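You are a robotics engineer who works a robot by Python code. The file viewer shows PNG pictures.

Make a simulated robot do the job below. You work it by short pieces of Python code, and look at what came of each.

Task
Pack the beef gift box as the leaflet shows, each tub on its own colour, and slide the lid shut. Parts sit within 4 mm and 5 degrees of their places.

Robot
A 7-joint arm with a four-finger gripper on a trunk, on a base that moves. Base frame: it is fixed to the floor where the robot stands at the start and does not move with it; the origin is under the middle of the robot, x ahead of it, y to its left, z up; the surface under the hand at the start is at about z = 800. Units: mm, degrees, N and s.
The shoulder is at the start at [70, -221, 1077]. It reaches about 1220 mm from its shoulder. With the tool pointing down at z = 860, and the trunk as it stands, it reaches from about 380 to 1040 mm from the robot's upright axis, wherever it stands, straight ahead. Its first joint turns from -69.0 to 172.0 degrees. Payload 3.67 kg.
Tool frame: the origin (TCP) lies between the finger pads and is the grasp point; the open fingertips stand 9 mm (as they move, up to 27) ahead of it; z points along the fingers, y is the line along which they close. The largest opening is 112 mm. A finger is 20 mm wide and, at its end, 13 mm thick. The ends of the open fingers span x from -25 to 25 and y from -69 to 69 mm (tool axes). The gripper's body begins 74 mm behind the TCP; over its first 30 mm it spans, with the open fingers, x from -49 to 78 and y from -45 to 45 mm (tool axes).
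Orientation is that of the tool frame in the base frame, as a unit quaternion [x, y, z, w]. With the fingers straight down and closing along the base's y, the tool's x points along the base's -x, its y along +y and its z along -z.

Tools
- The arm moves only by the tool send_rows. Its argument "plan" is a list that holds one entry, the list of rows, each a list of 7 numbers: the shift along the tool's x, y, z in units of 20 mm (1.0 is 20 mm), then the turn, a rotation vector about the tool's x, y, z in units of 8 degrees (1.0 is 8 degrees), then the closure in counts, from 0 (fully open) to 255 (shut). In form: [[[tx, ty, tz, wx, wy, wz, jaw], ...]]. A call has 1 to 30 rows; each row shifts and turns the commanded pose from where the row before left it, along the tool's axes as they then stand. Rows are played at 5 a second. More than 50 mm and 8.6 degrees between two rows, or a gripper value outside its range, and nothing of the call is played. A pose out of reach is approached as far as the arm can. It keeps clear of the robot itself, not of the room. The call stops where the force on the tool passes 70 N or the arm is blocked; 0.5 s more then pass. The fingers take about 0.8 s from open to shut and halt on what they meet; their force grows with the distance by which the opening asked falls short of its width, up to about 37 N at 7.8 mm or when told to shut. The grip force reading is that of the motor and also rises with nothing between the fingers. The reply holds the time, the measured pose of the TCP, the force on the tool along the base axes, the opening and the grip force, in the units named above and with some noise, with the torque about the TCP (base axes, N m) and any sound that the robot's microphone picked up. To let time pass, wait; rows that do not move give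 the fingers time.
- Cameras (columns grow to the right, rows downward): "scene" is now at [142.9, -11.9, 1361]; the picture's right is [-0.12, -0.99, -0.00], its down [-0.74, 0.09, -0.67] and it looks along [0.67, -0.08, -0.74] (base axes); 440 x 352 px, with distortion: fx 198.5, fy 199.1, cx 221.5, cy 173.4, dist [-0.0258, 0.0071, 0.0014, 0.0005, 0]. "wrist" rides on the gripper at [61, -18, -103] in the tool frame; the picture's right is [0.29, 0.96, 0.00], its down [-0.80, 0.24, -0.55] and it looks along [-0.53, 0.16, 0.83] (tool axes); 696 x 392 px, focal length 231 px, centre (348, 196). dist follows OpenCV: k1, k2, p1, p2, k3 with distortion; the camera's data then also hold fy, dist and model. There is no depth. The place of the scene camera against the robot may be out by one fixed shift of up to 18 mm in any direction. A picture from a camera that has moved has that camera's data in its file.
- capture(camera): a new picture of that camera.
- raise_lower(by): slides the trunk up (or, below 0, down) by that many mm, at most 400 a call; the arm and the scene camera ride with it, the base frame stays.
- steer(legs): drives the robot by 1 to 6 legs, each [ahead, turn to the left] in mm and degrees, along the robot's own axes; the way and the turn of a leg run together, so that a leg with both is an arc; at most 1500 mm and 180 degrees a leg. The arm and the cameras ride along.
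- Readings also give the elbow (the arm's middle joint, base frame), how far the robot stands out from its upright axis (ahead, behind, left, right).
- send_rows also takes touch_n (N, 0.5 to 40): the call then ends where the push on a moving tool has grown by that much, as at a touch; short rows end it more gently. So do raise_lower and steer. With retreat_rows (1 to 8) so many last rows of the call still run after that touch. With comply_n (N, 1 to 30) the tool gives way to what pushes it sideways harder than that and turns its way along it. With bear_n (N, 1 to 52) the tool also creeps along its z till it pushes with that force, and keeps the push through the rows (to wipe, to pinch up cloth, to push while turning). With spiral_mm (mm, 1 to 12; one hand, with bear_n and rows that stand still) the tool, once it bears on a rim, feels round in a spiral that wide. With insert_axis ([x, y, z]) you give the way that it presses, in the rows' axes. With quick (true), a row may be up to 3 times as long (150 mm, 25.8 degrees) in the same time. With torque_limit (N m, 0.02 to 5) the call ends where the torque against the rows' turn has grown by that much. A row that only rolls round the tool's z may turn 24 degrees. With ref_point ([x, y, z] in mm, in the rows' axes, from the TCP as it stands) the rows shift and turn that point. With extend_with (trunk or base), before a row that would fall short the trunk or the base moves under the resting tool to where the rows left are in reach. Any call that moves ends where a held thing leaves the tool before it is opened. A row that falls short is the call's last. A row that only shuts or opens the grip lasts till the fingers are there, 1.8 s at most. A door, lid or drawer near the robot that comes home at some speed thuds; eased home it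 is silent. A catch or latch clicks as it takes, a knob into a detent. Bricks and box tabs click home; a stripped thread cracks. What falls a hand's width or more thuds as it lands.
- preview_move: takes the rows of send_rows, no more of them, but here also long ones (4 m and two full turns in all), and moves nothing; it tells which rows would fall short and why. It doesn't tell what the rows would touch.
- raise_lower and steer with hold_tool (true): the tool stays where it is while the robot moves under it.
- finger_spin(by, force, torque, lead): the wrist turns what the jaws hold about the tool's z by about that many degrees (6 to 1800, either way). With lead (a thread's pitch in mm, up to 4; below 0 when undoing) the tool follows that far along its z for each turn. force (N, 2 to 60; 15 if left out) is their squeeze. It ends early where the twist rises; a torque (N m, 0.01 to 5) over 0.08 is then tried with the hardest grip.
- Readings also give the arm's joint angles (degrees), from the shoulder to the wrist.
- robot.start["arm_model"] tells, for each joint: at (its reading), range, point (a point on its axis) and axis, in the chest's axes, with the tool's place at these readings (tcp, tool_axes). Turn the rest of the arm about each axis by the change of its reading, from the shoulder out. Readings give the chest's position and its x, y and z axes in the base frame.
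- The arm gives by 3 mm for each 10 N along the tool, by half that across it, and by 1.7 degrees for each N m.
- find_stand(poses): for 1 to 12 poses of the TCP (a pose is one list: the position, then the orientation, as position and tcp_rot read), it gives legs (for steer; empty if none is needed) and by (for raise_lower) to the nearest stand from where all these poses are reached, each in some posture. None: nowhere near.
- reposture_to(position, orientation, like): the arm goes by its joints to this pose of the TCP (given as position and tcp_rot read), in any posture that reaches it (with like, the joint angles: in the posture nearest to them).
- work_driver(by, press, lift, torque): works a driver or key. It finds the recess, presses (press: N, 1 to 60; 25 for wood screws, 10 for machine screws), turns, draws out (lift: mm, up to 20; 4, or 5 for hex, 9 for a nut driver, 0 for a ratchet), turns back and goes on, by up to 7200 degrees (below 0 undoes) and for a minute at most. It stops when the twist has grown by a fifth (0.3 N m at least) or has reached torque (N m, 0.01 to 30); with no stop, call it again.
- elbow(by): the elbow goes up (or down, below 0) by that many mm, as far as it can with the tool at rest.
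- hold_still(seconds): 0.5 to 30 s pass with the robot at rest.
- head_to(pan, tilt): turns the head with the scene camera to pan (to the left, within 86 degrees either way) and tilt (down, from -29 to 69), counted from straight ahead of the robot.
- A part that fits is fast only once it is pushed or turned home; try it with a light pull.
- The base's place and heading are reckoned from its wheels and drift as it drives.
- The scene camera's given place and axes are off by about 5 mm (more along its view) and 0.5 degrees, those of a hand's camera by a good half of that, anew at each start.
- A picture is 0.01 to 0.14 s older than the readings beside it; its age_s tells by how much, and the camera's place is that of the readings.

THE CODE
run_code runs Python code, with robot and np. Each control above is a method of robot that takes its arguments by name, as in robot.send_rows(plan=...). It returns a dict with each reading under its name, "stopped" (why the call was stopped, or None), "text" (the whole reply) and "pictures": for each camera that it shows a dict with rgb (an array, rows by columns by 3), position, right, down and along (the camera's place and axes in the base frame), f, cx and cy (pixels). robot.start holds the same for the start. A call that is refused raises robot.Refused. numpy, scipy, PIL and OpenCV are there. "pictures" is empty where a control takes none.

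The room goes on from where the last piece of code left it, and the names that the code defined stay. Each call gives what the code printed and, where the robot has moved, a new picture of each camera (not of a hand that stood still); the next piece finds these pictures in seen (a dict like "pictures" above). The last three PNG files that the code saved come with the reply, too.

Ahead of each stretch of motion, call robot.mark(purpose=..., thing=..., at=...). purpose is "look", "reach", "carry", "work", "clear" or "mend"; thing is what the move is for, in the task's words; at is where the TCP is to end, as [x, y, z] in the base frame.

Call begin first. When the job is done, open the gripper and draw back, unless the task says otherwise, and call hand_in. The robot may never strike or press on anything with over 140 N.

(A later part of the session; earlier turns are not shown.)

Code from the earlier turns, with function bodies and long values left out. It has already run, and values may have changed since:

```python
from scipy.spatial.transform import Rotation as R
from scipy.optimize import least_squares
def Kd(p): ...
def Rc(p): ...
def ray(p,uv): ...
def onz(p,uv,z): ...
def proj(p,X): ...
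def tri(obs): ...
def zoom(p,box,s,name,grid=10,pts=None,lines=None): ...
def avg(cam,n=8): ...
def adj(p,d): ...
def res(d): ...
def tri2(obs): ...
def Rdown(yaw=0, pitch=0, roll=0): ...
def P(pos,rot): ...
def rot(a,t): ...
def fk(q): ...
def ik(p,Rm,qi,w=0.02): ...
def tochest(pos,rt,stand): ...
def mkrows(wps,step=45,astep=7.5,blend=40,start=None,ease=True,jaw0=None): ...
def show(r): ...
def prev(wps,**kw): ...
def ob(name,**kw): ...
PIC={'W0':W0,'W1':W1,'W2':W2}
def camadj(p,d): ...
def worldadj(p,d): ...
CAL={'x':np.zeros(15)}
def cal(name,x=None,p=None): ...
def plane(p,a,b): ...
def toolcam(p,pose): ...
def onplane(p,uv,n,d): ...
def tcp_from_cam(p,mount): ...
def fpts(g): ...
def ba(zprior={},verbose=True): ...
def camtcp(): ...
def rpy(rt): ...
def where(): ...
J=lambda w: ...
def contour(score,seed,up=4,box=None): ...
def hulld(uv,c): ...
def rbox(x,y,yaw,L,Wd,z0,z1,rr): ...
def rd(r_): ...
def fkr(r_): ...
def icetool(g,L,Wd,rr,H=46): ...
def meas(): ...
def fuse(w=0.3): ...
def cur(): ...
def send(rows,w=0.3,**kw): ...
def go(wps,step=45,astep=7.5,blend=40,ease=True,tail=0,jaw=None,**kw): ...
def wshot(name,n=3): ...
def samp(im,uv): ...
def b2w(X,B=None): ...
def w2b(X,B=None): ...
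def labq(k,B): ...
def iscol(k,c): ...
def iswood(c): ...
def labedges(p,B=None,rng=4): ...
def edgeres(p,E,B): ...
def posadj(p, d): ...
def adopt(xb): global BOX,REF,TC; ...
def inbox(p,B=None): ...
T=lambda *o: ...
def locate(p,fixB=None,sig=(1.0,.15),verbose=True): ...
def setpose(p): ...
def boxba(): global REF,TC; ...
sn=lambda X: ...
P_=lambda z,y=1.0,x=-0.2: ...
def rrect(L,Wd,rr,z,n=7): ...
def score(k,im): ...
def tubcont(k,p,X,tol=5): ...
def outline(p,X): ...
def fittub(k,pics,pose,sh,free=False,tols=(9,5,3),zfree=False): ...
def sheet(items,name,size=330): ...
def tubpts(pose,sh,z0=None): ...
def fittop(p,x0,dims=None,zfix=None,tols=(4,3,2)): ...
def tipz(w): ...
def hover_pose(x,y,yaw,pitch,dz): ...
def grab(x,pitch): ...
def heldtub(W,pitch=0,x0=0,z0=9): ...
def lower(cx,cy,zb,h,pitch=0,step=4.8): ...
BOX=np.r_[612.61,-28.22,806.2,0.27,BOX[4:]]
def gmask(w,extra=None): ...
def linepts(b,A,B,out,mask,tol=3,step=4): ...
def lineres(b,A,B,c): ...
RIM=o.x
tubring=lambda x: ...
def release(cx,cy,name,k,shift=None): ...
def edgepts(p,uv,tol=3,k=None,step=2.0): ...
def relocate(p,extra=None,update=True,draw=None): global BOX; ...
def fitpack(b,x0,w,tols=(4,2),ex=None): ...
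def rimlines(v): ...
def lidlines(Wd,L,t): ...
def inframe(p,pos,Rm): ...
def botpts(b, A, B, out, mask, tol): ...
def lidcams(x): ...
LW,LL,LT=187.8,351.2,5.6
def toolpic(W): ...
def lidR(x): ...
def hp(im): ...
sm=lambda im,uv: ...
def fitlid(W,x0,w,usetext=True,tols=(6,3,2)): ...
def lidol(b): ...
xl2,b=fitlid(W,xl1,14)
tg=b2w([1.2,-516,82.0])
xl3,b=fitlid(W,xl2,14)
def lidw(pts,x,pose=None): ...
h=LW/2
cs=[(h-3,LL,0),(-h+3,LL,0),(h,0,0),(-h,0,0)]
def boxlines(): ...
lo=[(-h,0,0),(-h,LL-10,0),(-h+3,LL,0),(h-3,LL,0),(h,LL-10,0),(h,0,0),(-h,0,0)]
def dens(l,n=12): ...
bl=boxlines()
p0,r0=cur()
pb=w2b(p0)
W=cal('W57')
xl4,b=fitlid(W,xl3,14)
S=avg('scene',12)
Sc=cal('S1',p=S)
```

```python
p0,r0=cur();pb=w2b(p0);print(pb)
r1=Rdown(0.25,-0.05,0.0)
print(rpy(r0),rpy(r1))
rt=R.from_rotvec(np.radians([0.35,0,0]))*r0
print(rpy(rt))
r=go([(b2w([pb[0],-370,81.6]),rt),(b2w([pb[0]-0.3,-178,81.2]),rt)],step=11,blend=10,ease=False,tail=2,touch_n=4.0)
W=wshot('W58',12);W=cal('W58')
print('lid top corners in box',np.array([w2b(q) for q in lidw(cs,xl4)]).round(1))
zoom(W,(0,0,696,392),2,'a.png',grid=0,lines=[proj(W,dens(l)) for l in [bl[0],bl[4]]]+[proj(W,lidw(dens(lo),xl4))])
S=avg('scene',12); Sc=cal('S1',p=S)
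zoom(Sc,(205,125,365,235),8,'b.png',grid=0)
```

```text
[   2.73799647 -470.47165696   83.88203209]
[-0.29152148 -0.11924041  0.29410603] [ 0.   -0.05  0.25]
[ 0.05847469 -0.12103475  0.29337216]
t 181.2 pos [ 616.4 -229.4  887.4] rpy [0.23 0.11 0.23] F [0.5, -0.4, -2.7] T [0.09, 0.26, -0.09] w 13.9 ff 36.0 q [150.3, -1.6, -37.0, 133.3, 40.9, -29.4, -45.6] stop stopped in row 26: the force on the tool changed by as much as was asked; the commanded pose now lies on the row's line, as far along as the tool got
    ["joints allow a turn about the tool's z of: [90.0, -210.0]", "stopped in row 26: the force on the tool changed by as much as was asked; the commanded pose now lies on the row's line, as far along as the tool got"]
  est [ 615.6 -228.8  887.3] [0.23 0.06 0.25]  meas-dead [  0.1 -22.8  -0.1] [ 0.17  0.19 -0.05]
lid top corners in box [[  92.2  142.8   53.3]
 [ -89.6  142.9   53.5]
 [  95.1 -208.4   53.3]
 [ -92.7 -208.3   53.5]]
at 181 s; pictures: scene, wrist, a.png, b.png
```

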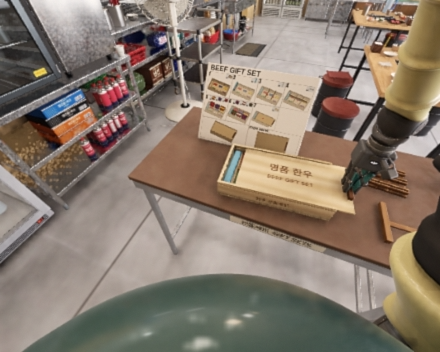

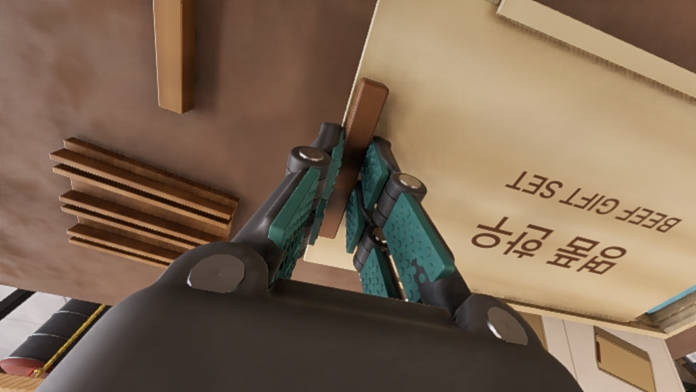

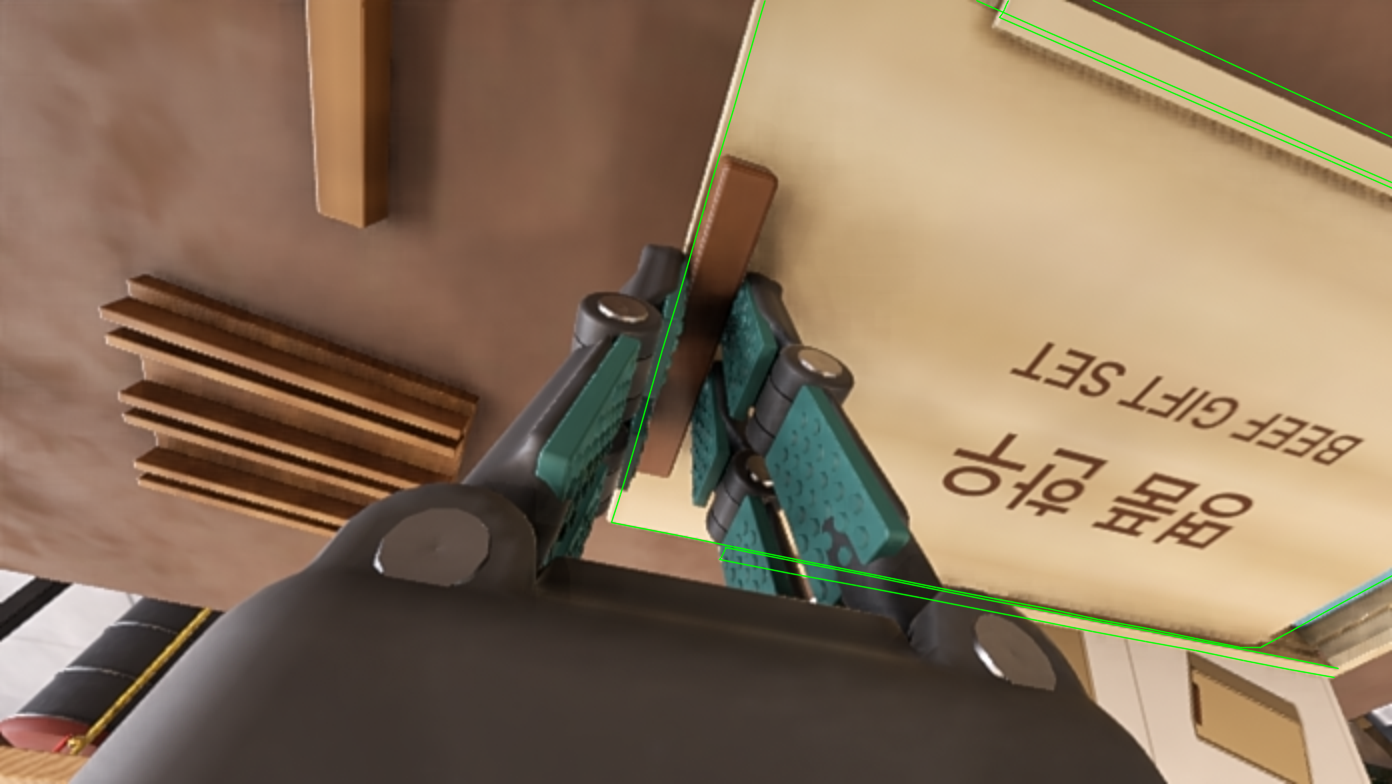

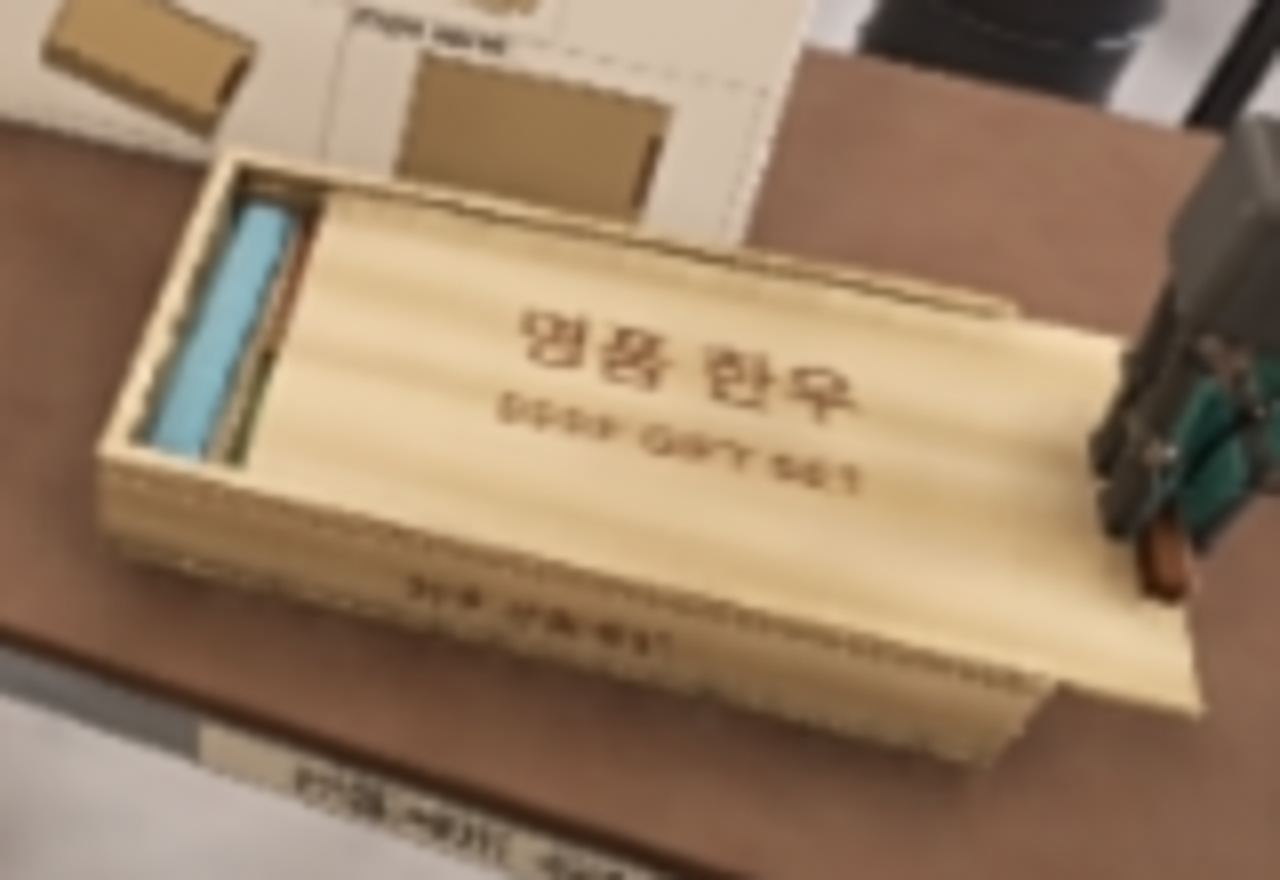

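```python
W=wshot('W58',16);W=cal('W58')
Fs=[];
for i in range(12):
    q=robot.capture(camera='wrist')
    if i==0: print([k for k in q.keys()])
    Fs.append(np.r_[q['force'],q['torque']] if 'force' in q else np.zeros(6))
print(np.mean(Fs,0).round(2))
xl5,b=fitlid(W,xl4,14)
zoom(W,(470,0,696,110),6,'a.png',grid=0,lines=[proj(W,dens(l)) for l in [bl[0],bl[4]]]+[proj(W,lidw(dens(lo),xl5))])
zoom(W,(470,270,696,360),6,'b.png',grid=0,lines=[proj(W,dens(l)) for l in [bl[0],bl[4]]]+[proj(W,lidw(dens(lo),xl5))])
zoom(W,(470,270,696,360),6,'c.png',grid=0)
```

```text
['stopped', 'text', 'taken', 'pictures']
[0. 0. 0. 0. 0. 0.]
lid in tool [ 1.08 -7.6  27.81 -0.45 -0.03 -0.05] sd [0.01 0.05 0.04 0.01 0.01 0.  ] [0, 33, 24] 2589 mad 0.31
at 181 s; pictures: a.png, b.png, c.png
```

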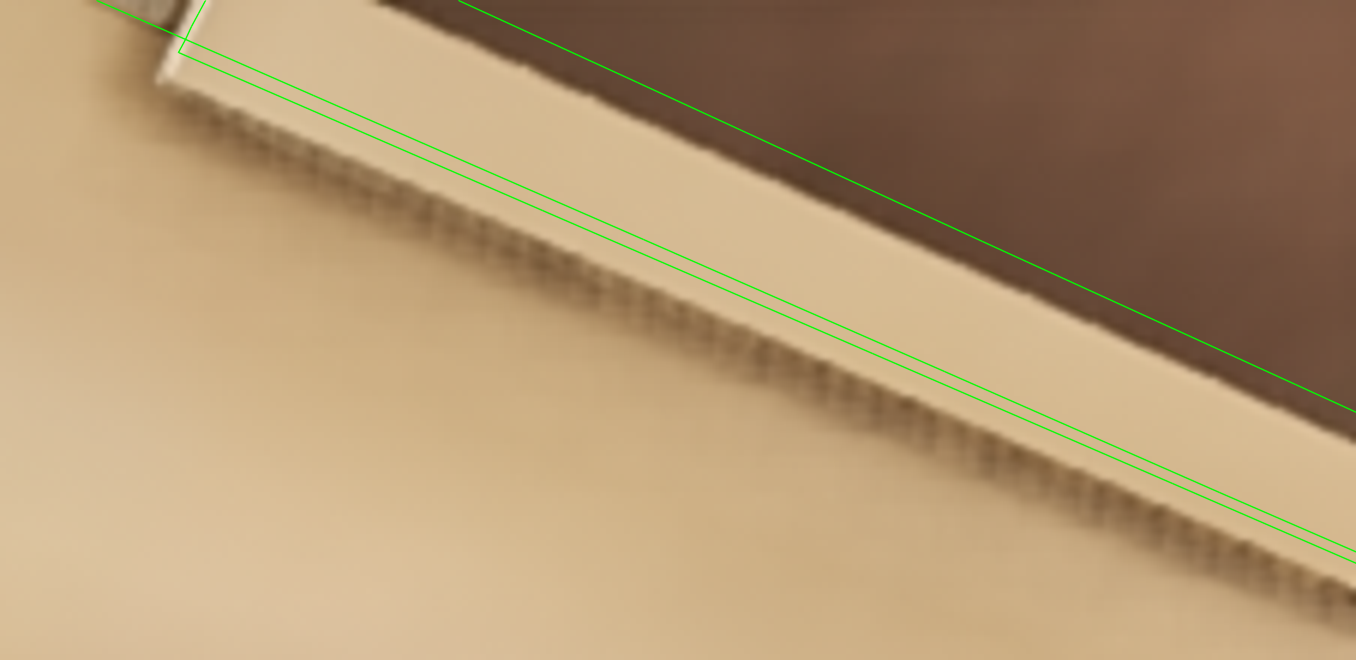

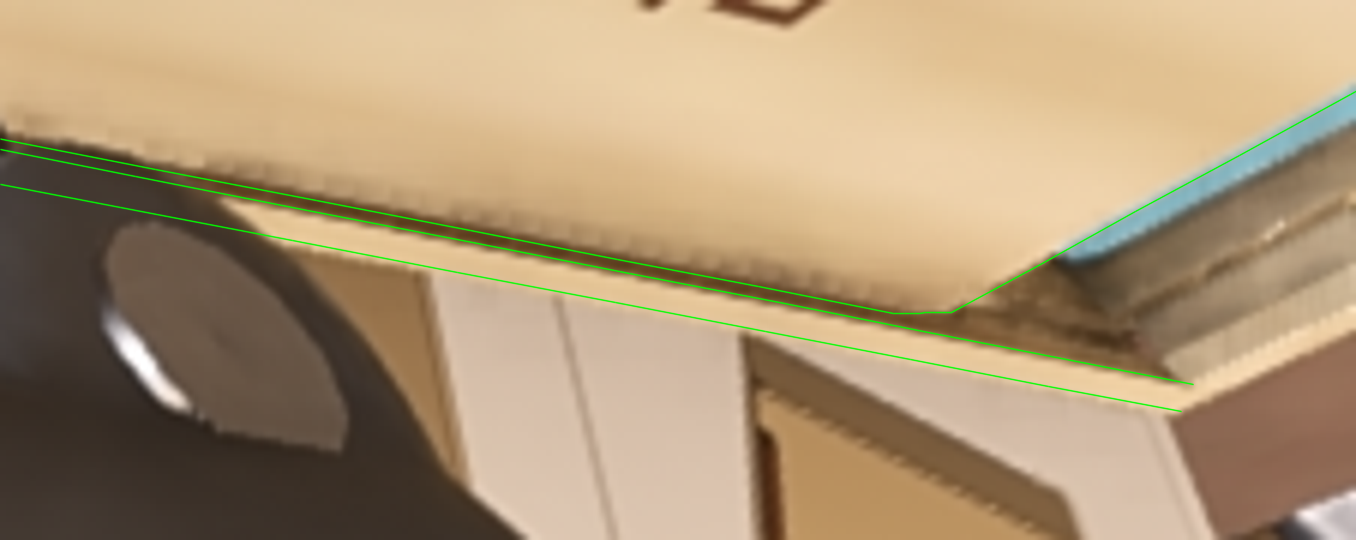

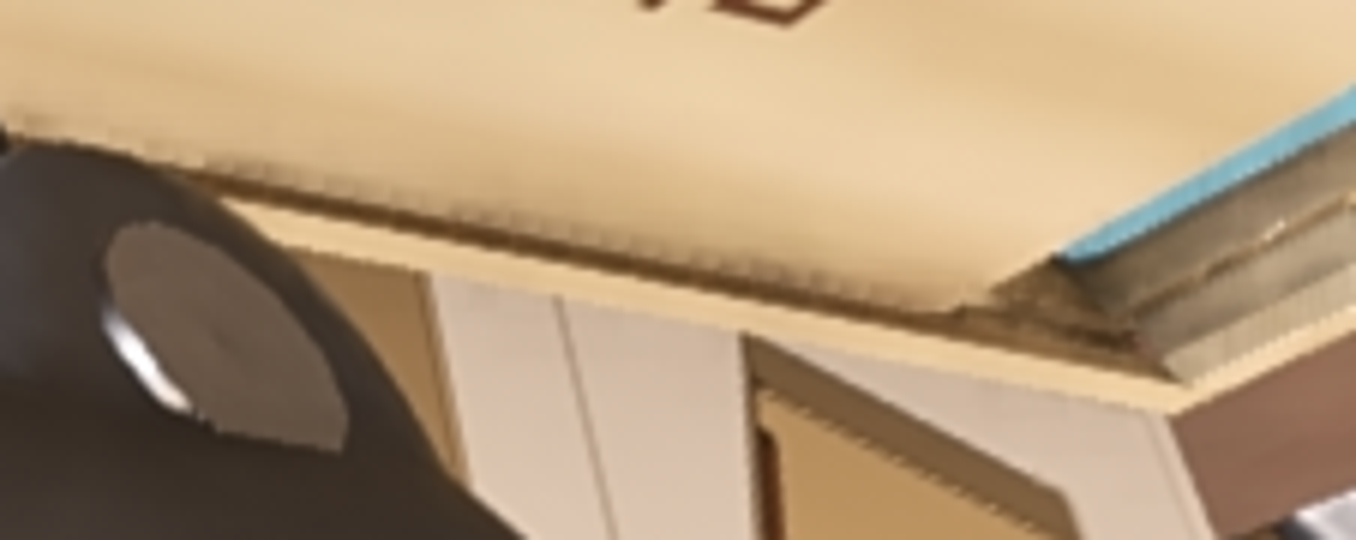

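```python
r=robot.hold_still(seconds=0.6);print(r['text'][:900])
print(RIM)
```

```text
time_s: 181.8
position: [616.3, -229.4, 887.5]
tcp_rot: [-0.002, 1.0, 0.002, -0.002]
force: [0.2, -0.8, -2.5]
mean force: [0.07, 0.1, -1.83]
wrist_torque: [-0.02, -0.23, 0.07]
width: 13.9
finger_force: 36.6
joint angles: [150.3, -1.6, -36.9, 133.3, 40.8, -29.4, -45.6]
elbow: [415.8, -60.7, 1519.7]
trunk travel left (down, up): [-525.0, 315.0]
robot x, y, heading: [2.5, 4.1, 24.4]
stands out: [527.0, 280.0, 300.0, 529.0]
chest position: [0.7, -0.0, 1077.0]
chest axes: [[0.9114, 0.4115, -0.0002], [-0.4115, 0.9114, 0.0004], [0.0004, -0.0003, 1.0]]
head pan, tilt: [-7.0, 47.8]
[  98.47548599  196.85932834 -159.82757612   58.52671628   46.01529908]
at 182 s; pictures: scene, wrist
```

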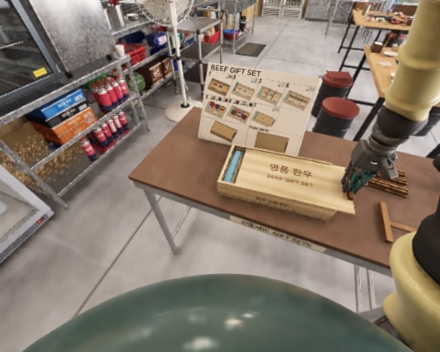

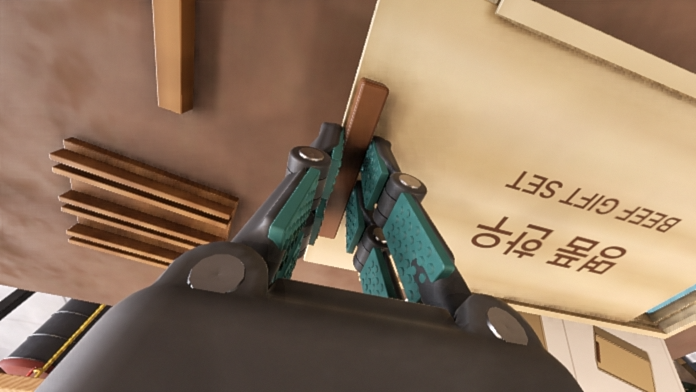

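```python
W=wshot('W58',16);W=cal('W58')
xl5,bl5=fitlid(W,xl5,14)
m=gmask(14)
zr=58.5
Ls=[((98.5,-155,zr),(98.5,190,zr),(1,0,0)),((-98.5,-155,zr),(-98.5,190,zr),(-1,0,0)),((-95,197,zr),(95,197,zr),(0,1,0)),((-90.5,-145,zr),(-90.5,180,zr),(1,0,0))]
def mkb(x):
    Bx=BOX.copy();Bx[[0,1,3]]+=x[:3];d=np.r_[0,0,x[3],x[4],x[5],0]
    return inbox(camadj(posadj(PIC['W58'],d),CAL['x'][:6]),Bx),Bx,d
x=np.array([1.5,0,0,0,0,0.])
for tol in(5,3,2):
    b=mkb(x)[0];Lp=[linepts(b,*L,m,tol=tol) for L in Ls]
    f=lambda x:np.concatenate([lineres(mkb(x)[0],L[0],L[1],c)/.5 for L,c in zip(Ls,Lp)]+[x/np.array([3,3,1,2,.4,.3])])
    o=least_squares(f,x,loss='soft_l1');x=o.x
print([len(c) for c in Lp],x.round(2),np.sqrt(np.diag(np.linalg.inv(o.jac.T@o.jac))).round(2),np.median(np.abs(o.fun)))
b,Bx,d=mkb(x)
# lid corners in box frame via the camera
def l2b(P,bl_,b_):
    P=np.array(P,float);c=(P-bl_['position'])@Rc(bl_);return b_['position']+c@Rc(b_).T
print(l2b(cs,bl5,b).round(1))
print('near lip end px',proj(b,[(-90.5,-160,58.5)]))
zoom(W,(470,0,696,110),6,'a.png',grid=10,pts=[q for c in Lp for q in c],lines=[proj(b,dens([(-98.5,190,zr),(-98.5,-160,zr),(-90.5,-160,zr),(-90.5,190,zr)],40))])
```

```text
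lid in tool [ 1.08 -7.57 27.96 -0.46 -0.07 -0.04] sd [0.01 0.05 0.04 0.01 0.01 0.  ] [0, 32, 23] 2589 mad 0.3
[10, 29, 15, 0] [ 1.79 -0.3   0.08 -0.86  0.16  0.05] [0.37 1.23 0.08 1.21 0.2  0.28] 0.06587387494506552
[[  90.6  143.2   51.7]
 [ -91.2  143.4   51.9]
 [  93.1 -208.    52.1]
 [ -94.6 -207.8   52.3]]
near lip end px [[496.06525079  13.30549088]]
at 182 s; pictures: a.png
```

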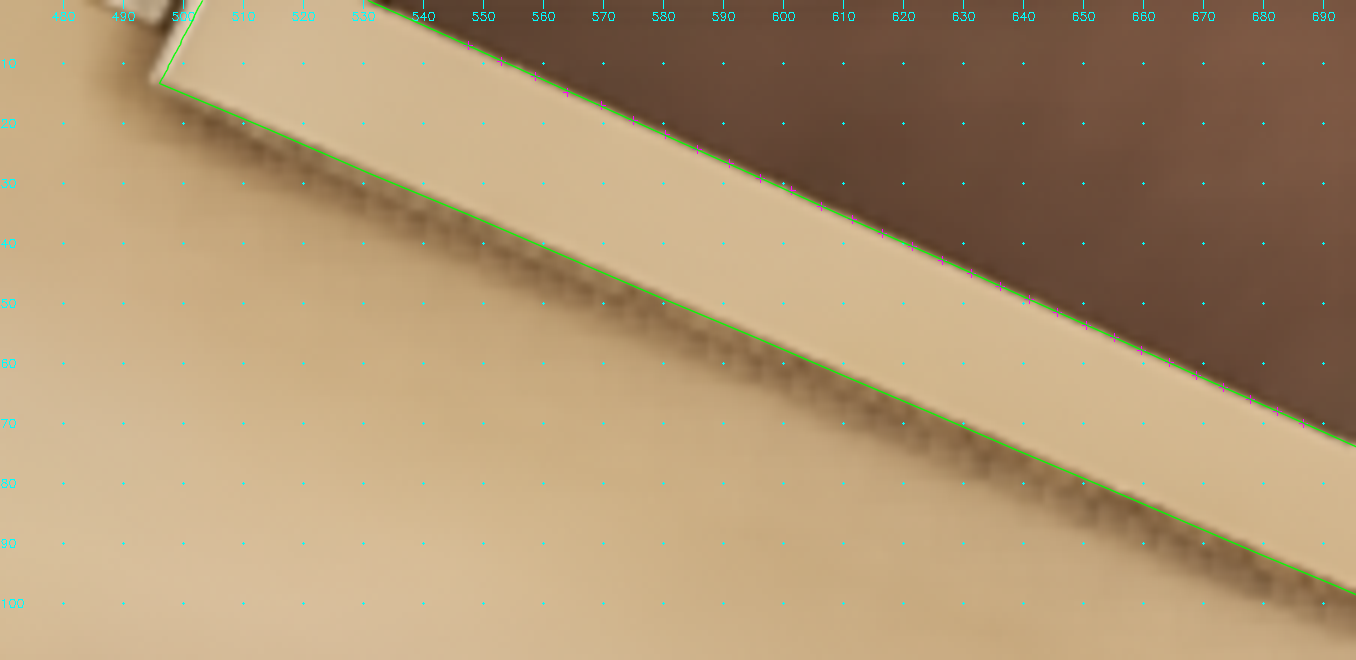

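```python
BOX=Bx.copy();bl=boxlines()
p0,r0=cur();pb=w2b(p0);print(pb)
a=pb+[0.4,41,-0.4];e=pb+[0.4,55,-0.4]
rows=mkrows([(b2w(a),None)],step=5,ease=False)
rows+=mkrows([(b2w(e),None)],step=1.4,ease=False,start=(b2w(a),r0))
r=send(rows,touch_n=5.0)
W=wshot('W59',12);W=cal('W59')
print('tcp in box',w2b(cur()[0]).round(1),'lid top corners in box',np.array([w2b(q) for q in lidw(cs,xl5)]).round(1))
zoom(W,(0,0,696,392),2,'a.png',grid=0)
S=avg('scene',12); Sc=cal('S1',p=S)
zoom(Sc,(205,125,365,235),8,'b.png',grid=0)
zoom(W,(570,270,696,360),10,'c.png',grid=0)
```

```text
[   0.38693637 -200.50569819   81.07709296]
t 182.7 pos [ 616.2 -227.7  886.9] rpy [0.11 0.11 0.23] F [-0.1, -1.3, -1.1] T [0.07, 0.2, -0.02] w 13.9 ff 36.9 q [150.3, -1.6, -36.8, 133.3, 40.8, -29.4, -45.4] stop stopped in row 2: the force on the tool changed by as much as was asked; the commanded pose now lies on the row's line, as far along as the tool got
    ["joints allow a turn about the tool's z of: [90.0, -210.0]", "stopped in row 2: the force on the tool changed by as much as was asked; the commanded pose now lies on the row's line, as far along as the tool got"]
  est [ 615.7 -228.   887.1] [0.18 0.13 0.26]  meas-dead [ -0.1 -54.2   0.2] [-0.05  0.06  0.01]
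tcp in box [   0.4 -199.7   80.9] lid top corners in box [[  90.6  143.9   51.1]
 [ -91.2  144.1   51.3]
 [  93.2 -207.3   52.8]
 [ -94.6 -207.1   53. ]]
at 183 s; pictures: scene, wrist, a.png, b.png, c.png
```

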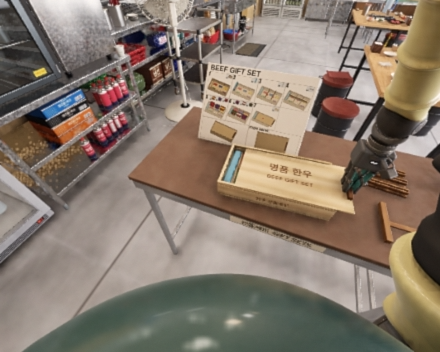

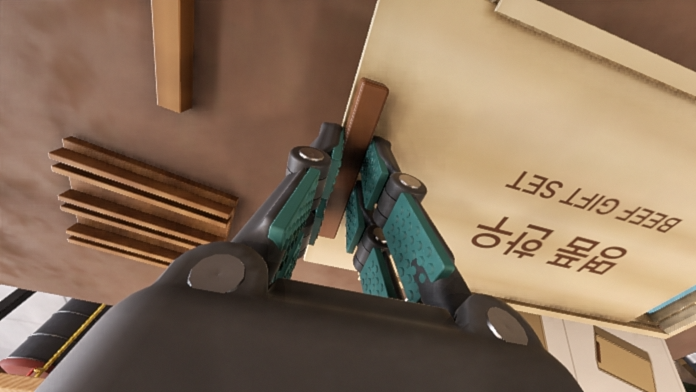

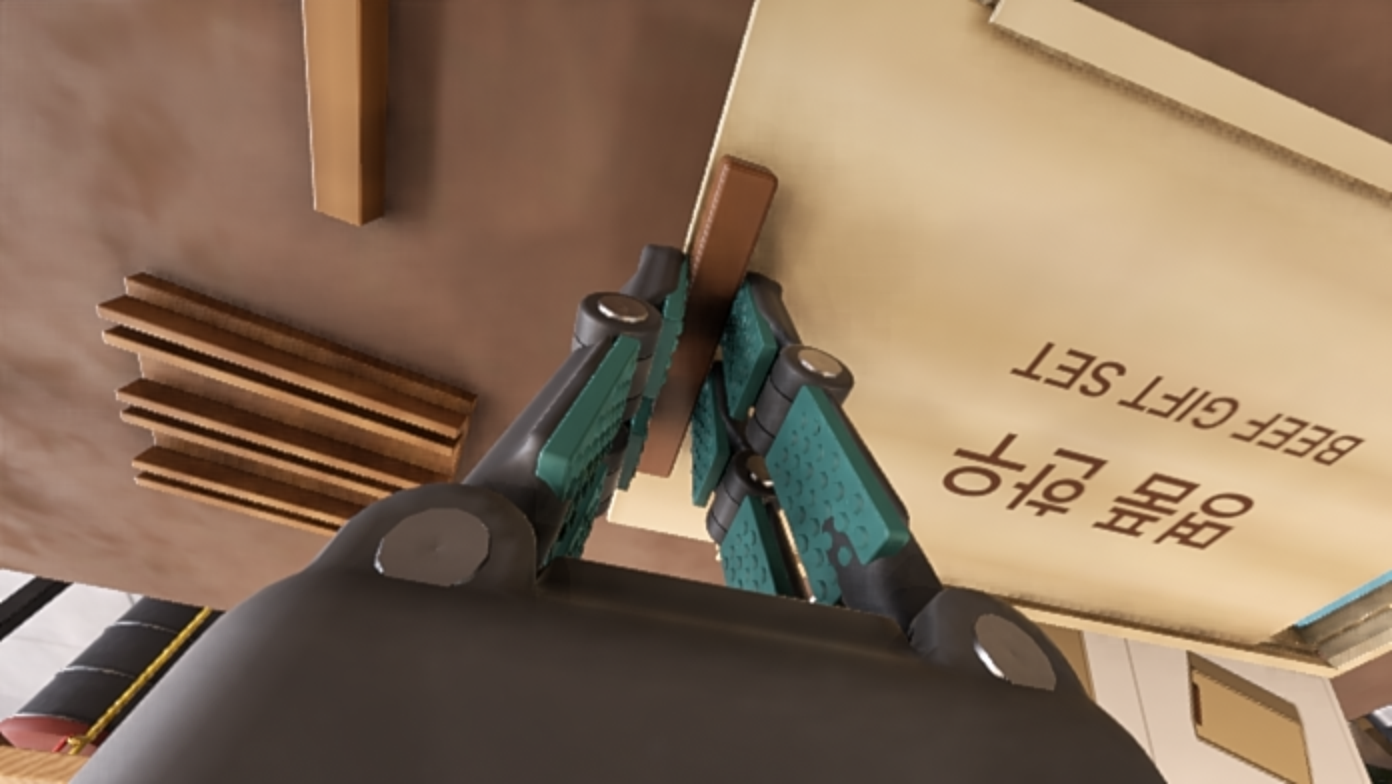

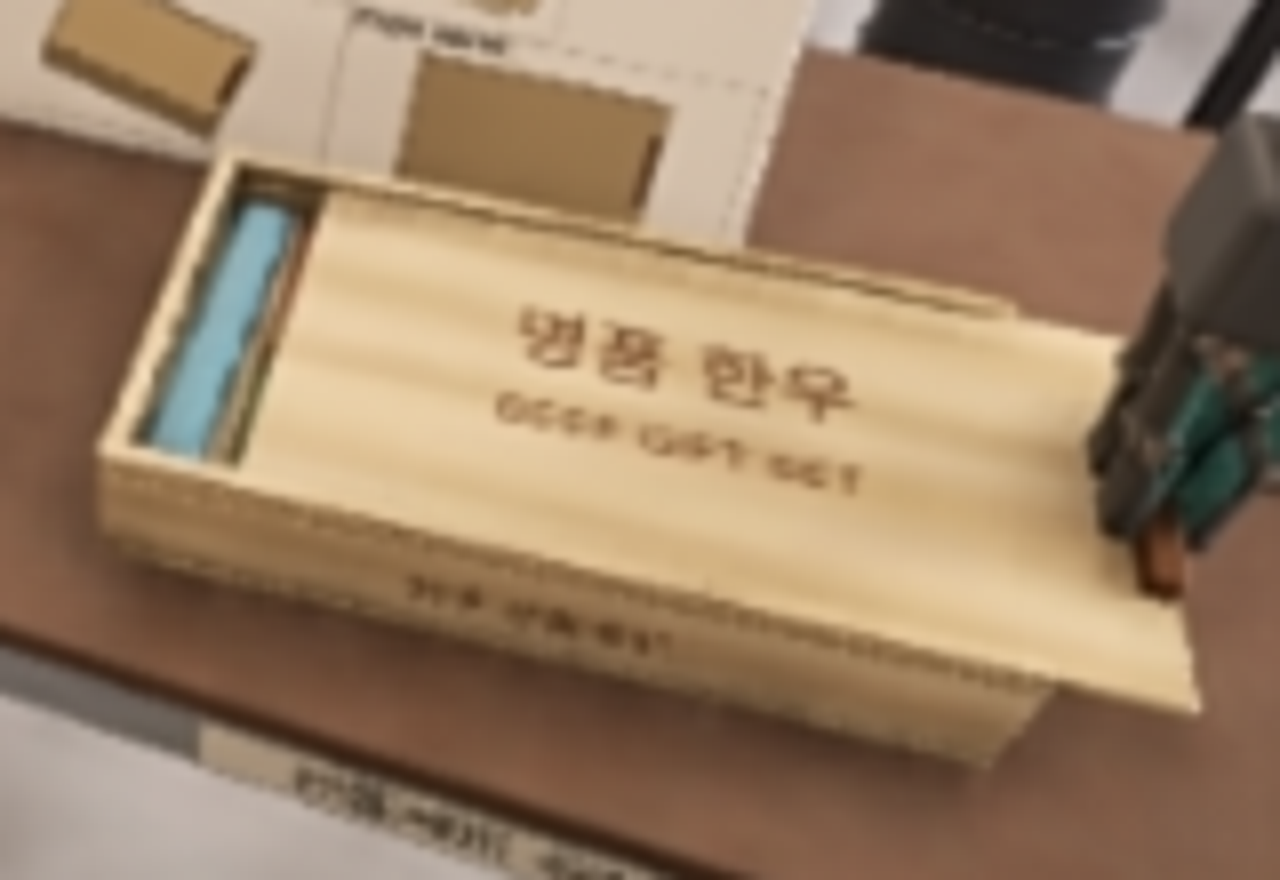

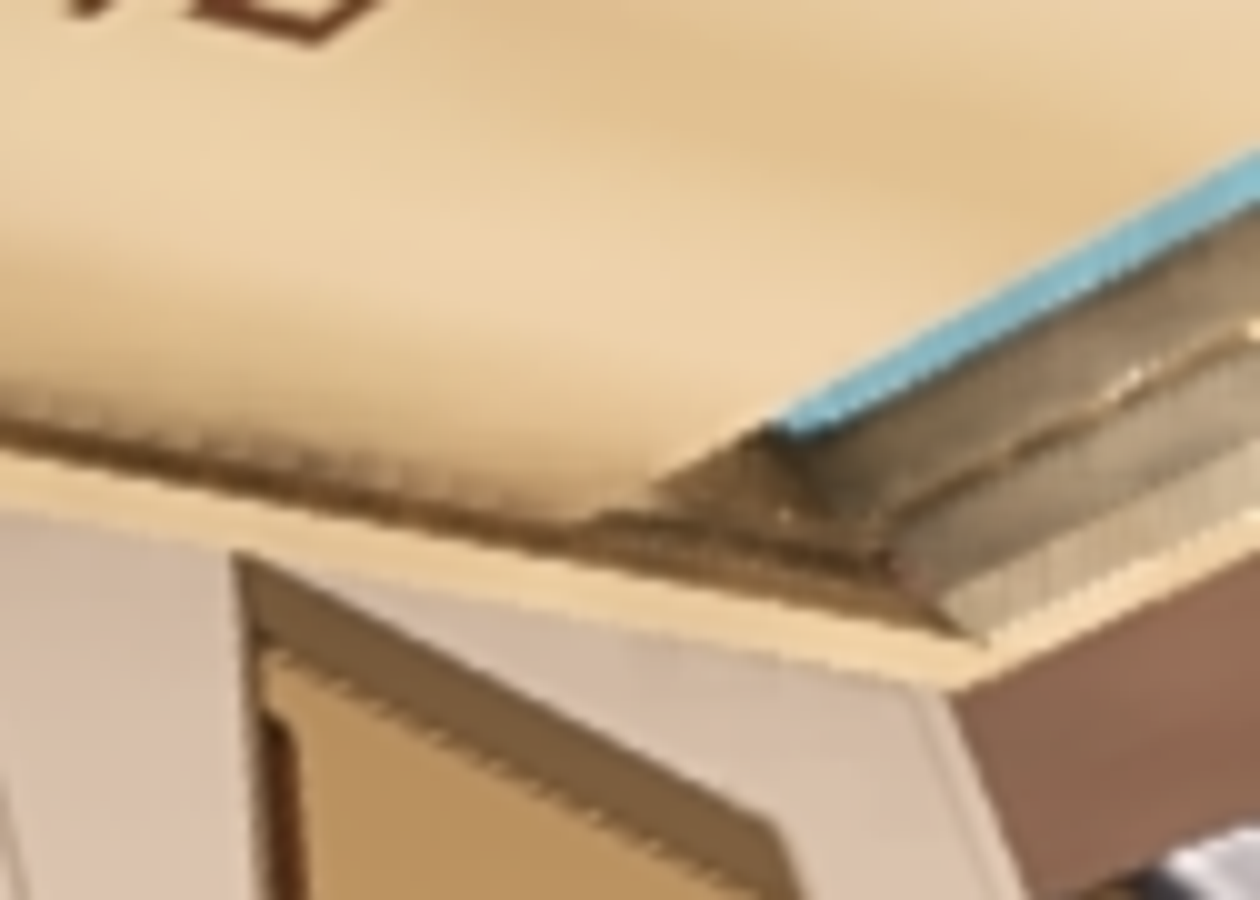

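```python
j=float(J(21));print(j)
r=send([[0,0,0,0,0,0,j]])
p0,r0=cur();pb=w2b(p0);print(pb)
a=pb+[0.0,43,0];e=pb+[0.0,58,0]
rows=mkrows([(b2w(a),None)],step=5,ease=False)
rows+=mkrows([(b2w(e),None)],step=1.5,ease=False,start=(b2w(a),r0))
r=send(rows,touch_n=4.5)
W=wshot('W60',12);W=cal('W60')
print('tcp in box',w2b(cur()[0]).round(1))
zoom(W,(0,0,696,392),2,'a.png',grid=0)
S=avg('scene',12); Sc=cal('S1',p=S)
zoom(Sc,(205,125,365,235),8,'b.png',grid=0)
zoom(W,(570,270,696,360),10,'c.png',grid=0)
```

```text
207.0
t 183.2 pos [ 615.1 -227.4  887.1] rpy [0.11 0.11 0.23] F [0.4, 0.0, -0.4] T [0.0, 0.01, 0.0] w 21.0 ff 0.3 q [150.3, -1.7, -36.9, 133.2, 40.7, -29.5, -45.3] stop None
    ['mean force: [-0.25, -0.12, -0.64]', "joints allow a turn about the tool's z of: [90.0, -210.0]"]
  est [ 615.6 -228.2  887.3] [0.18 0.12 0.26]  meas-dead [-0.2 -0.6  0.8] [-0.   -0.03  0.03]
[   0.37163986 -199.86144412   81.14613883]
t 187.4 pos [ 616.3 -175.5  889.4] rpy [0.12 0.23 0.23] F [0.7, 0.3, 0.0] T [0.0, -0.01, -0.02] w 21.0 ff 0.1 q [150.2, -5.9, -31.7, 133.5, 42.7, -30.2, -40.6] stop stopped in row 18: the force on the tool changed by as much as was asked; the commanded pose now lies on the row's line, as far along as the tool got
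    ["joints allow a turn about the tool's z of: [40.0, -230.0]", "stopped in row 18: the force on the tool changed by as much as was asked; the commanded pose now lies on the row's line, as far along as the tool got"]
  est [ 616.3 -175.2  888.6] [0.19 0.16 0.27]  meas-dead [ 1.  -5.   1.2] [0.01 0.04 0.01]
tcp in box [   1.4 -146.9   82.4]
at 187 s; pictures: scene, wrist, a.png, b.png, c.png
```

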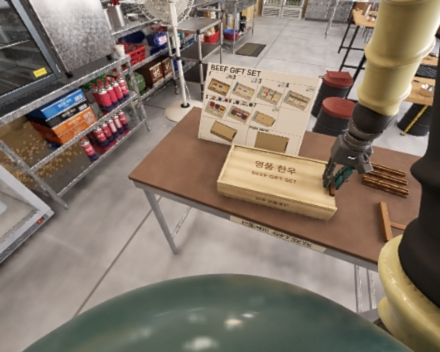

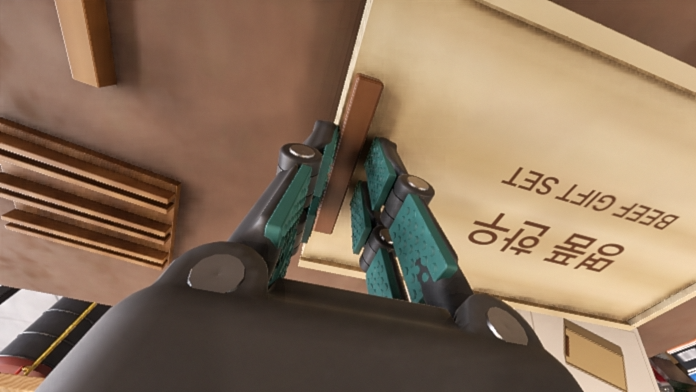

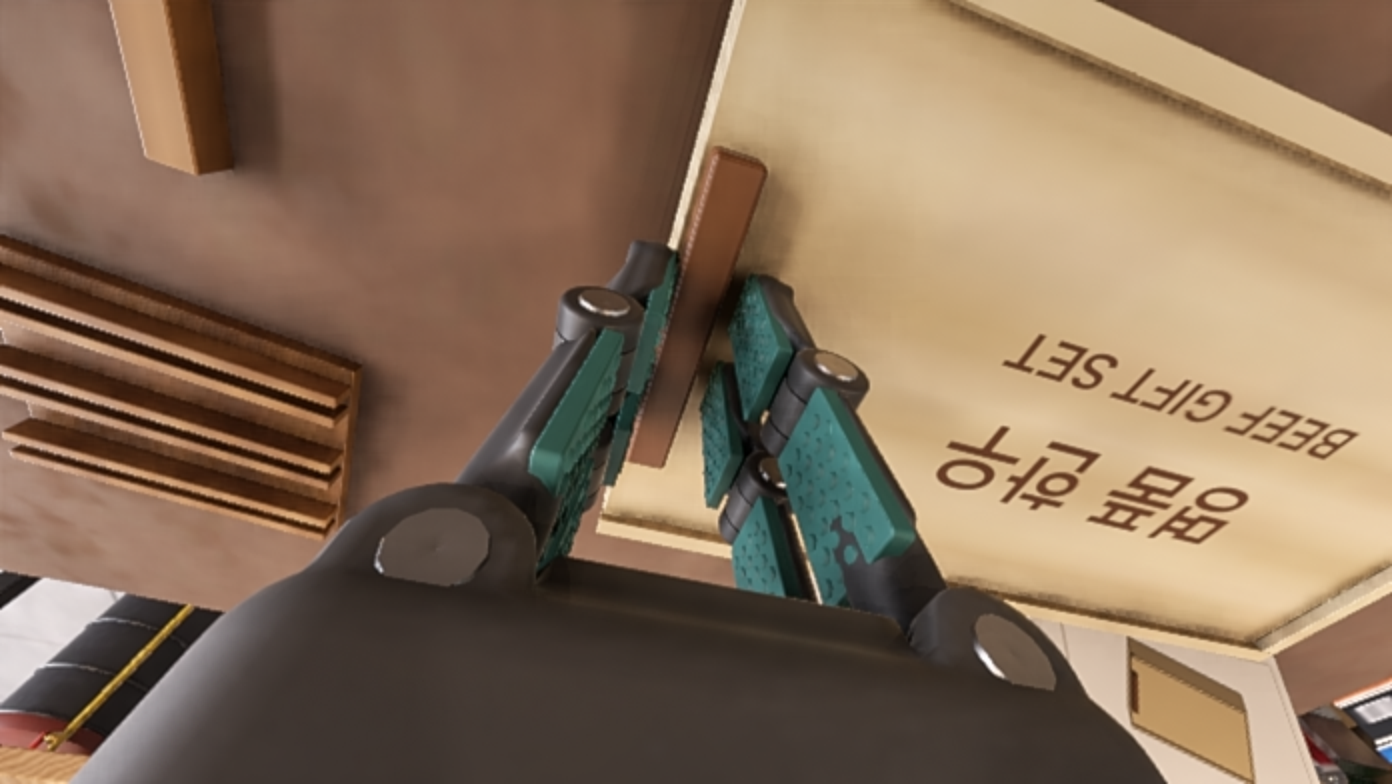

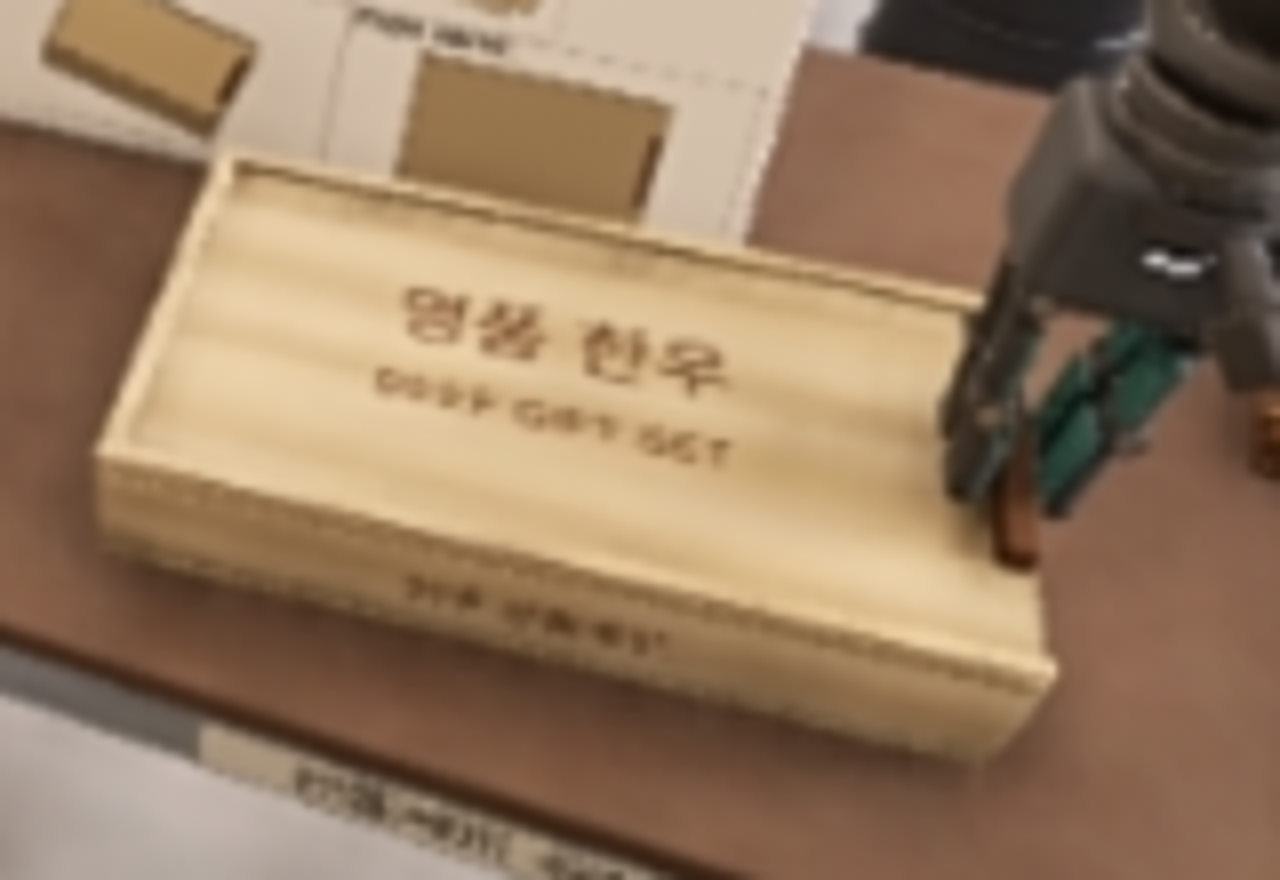

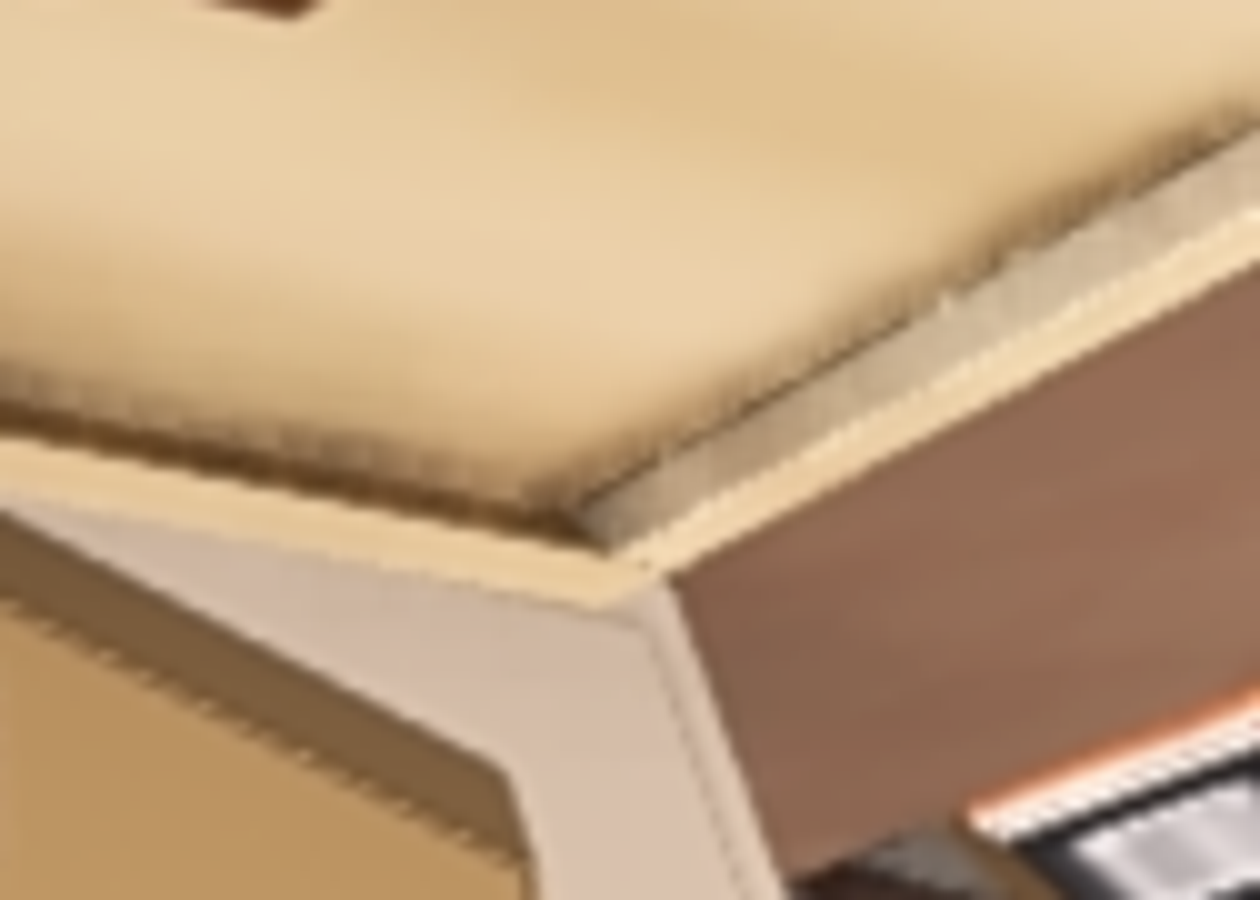

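```python
W=wshot('W60',16);W=cal('W60')
x6,bl6=fitlid(W,xl5+[0.5,-3,1.5,0.2,0,0],21)
m=gmask(21)
def mkb(x):
    Bx=BOX.copy();Bx[[0,1,3]]+=x[:3];d=np.r_[0,0,x[3],x[4],x[5],0]
    return inbox(camadj(posadj(PIC['W60'],d),CAL['x'][:6]),Bx),Bx,d
x=np.zeros(6)
for tol in(5,3,2):
    b=mkb(x)[0];Lp=[linepts(b,*L,m,tol=tol) for L in Ls]
    f=lambda x:np.concatenate([lineres(mkb(x)[0],L[0],L[1],c)/.5 for L,c in zip(Ls,Lp)]+[x/np.array([3,3,1,2,.4,.3])])
    o=least_squares(f,x,loss='soft_l1');x=o.x
b,Bx,d=mkb(x);print([len(c) for c in Lp],x.round(2))
print(l2b(cs,bl6,b).round(1))
zoom(W,(280,230,340,280),18,'a.png',grid=0)
zoom(W,(330,0,400,70),14,'b.png',grid=0,lines=[proj(b,dens([(-98,-160,46),(98,-160,46)],60)),proj(bl6,dens([(-94,0,0),(94,0,0)],60))])
zoom(W,(330,0,400,70),14,'c.png',grid=0)
```

```text
lid in tool [  1.99 -10.59  29.9   -0.18   0.04   0.08] sd [0.02 0.05 0.03 0.01 0.01 0.01] [0, 32, 9] 2589 mad 0.34
[12, 27, 34, 0] [-1.27 -4.1  -0.17 -0.12 -0.34  0.03]
[[  90.4  198.1   49.9]
 [ -91.4  197.3   50.7]
 [  94.9 -153.1   52. ]
 [ -92.9 -153.9   52.8]]
at 187 s; pictures: a.png, b.png, c.png
```

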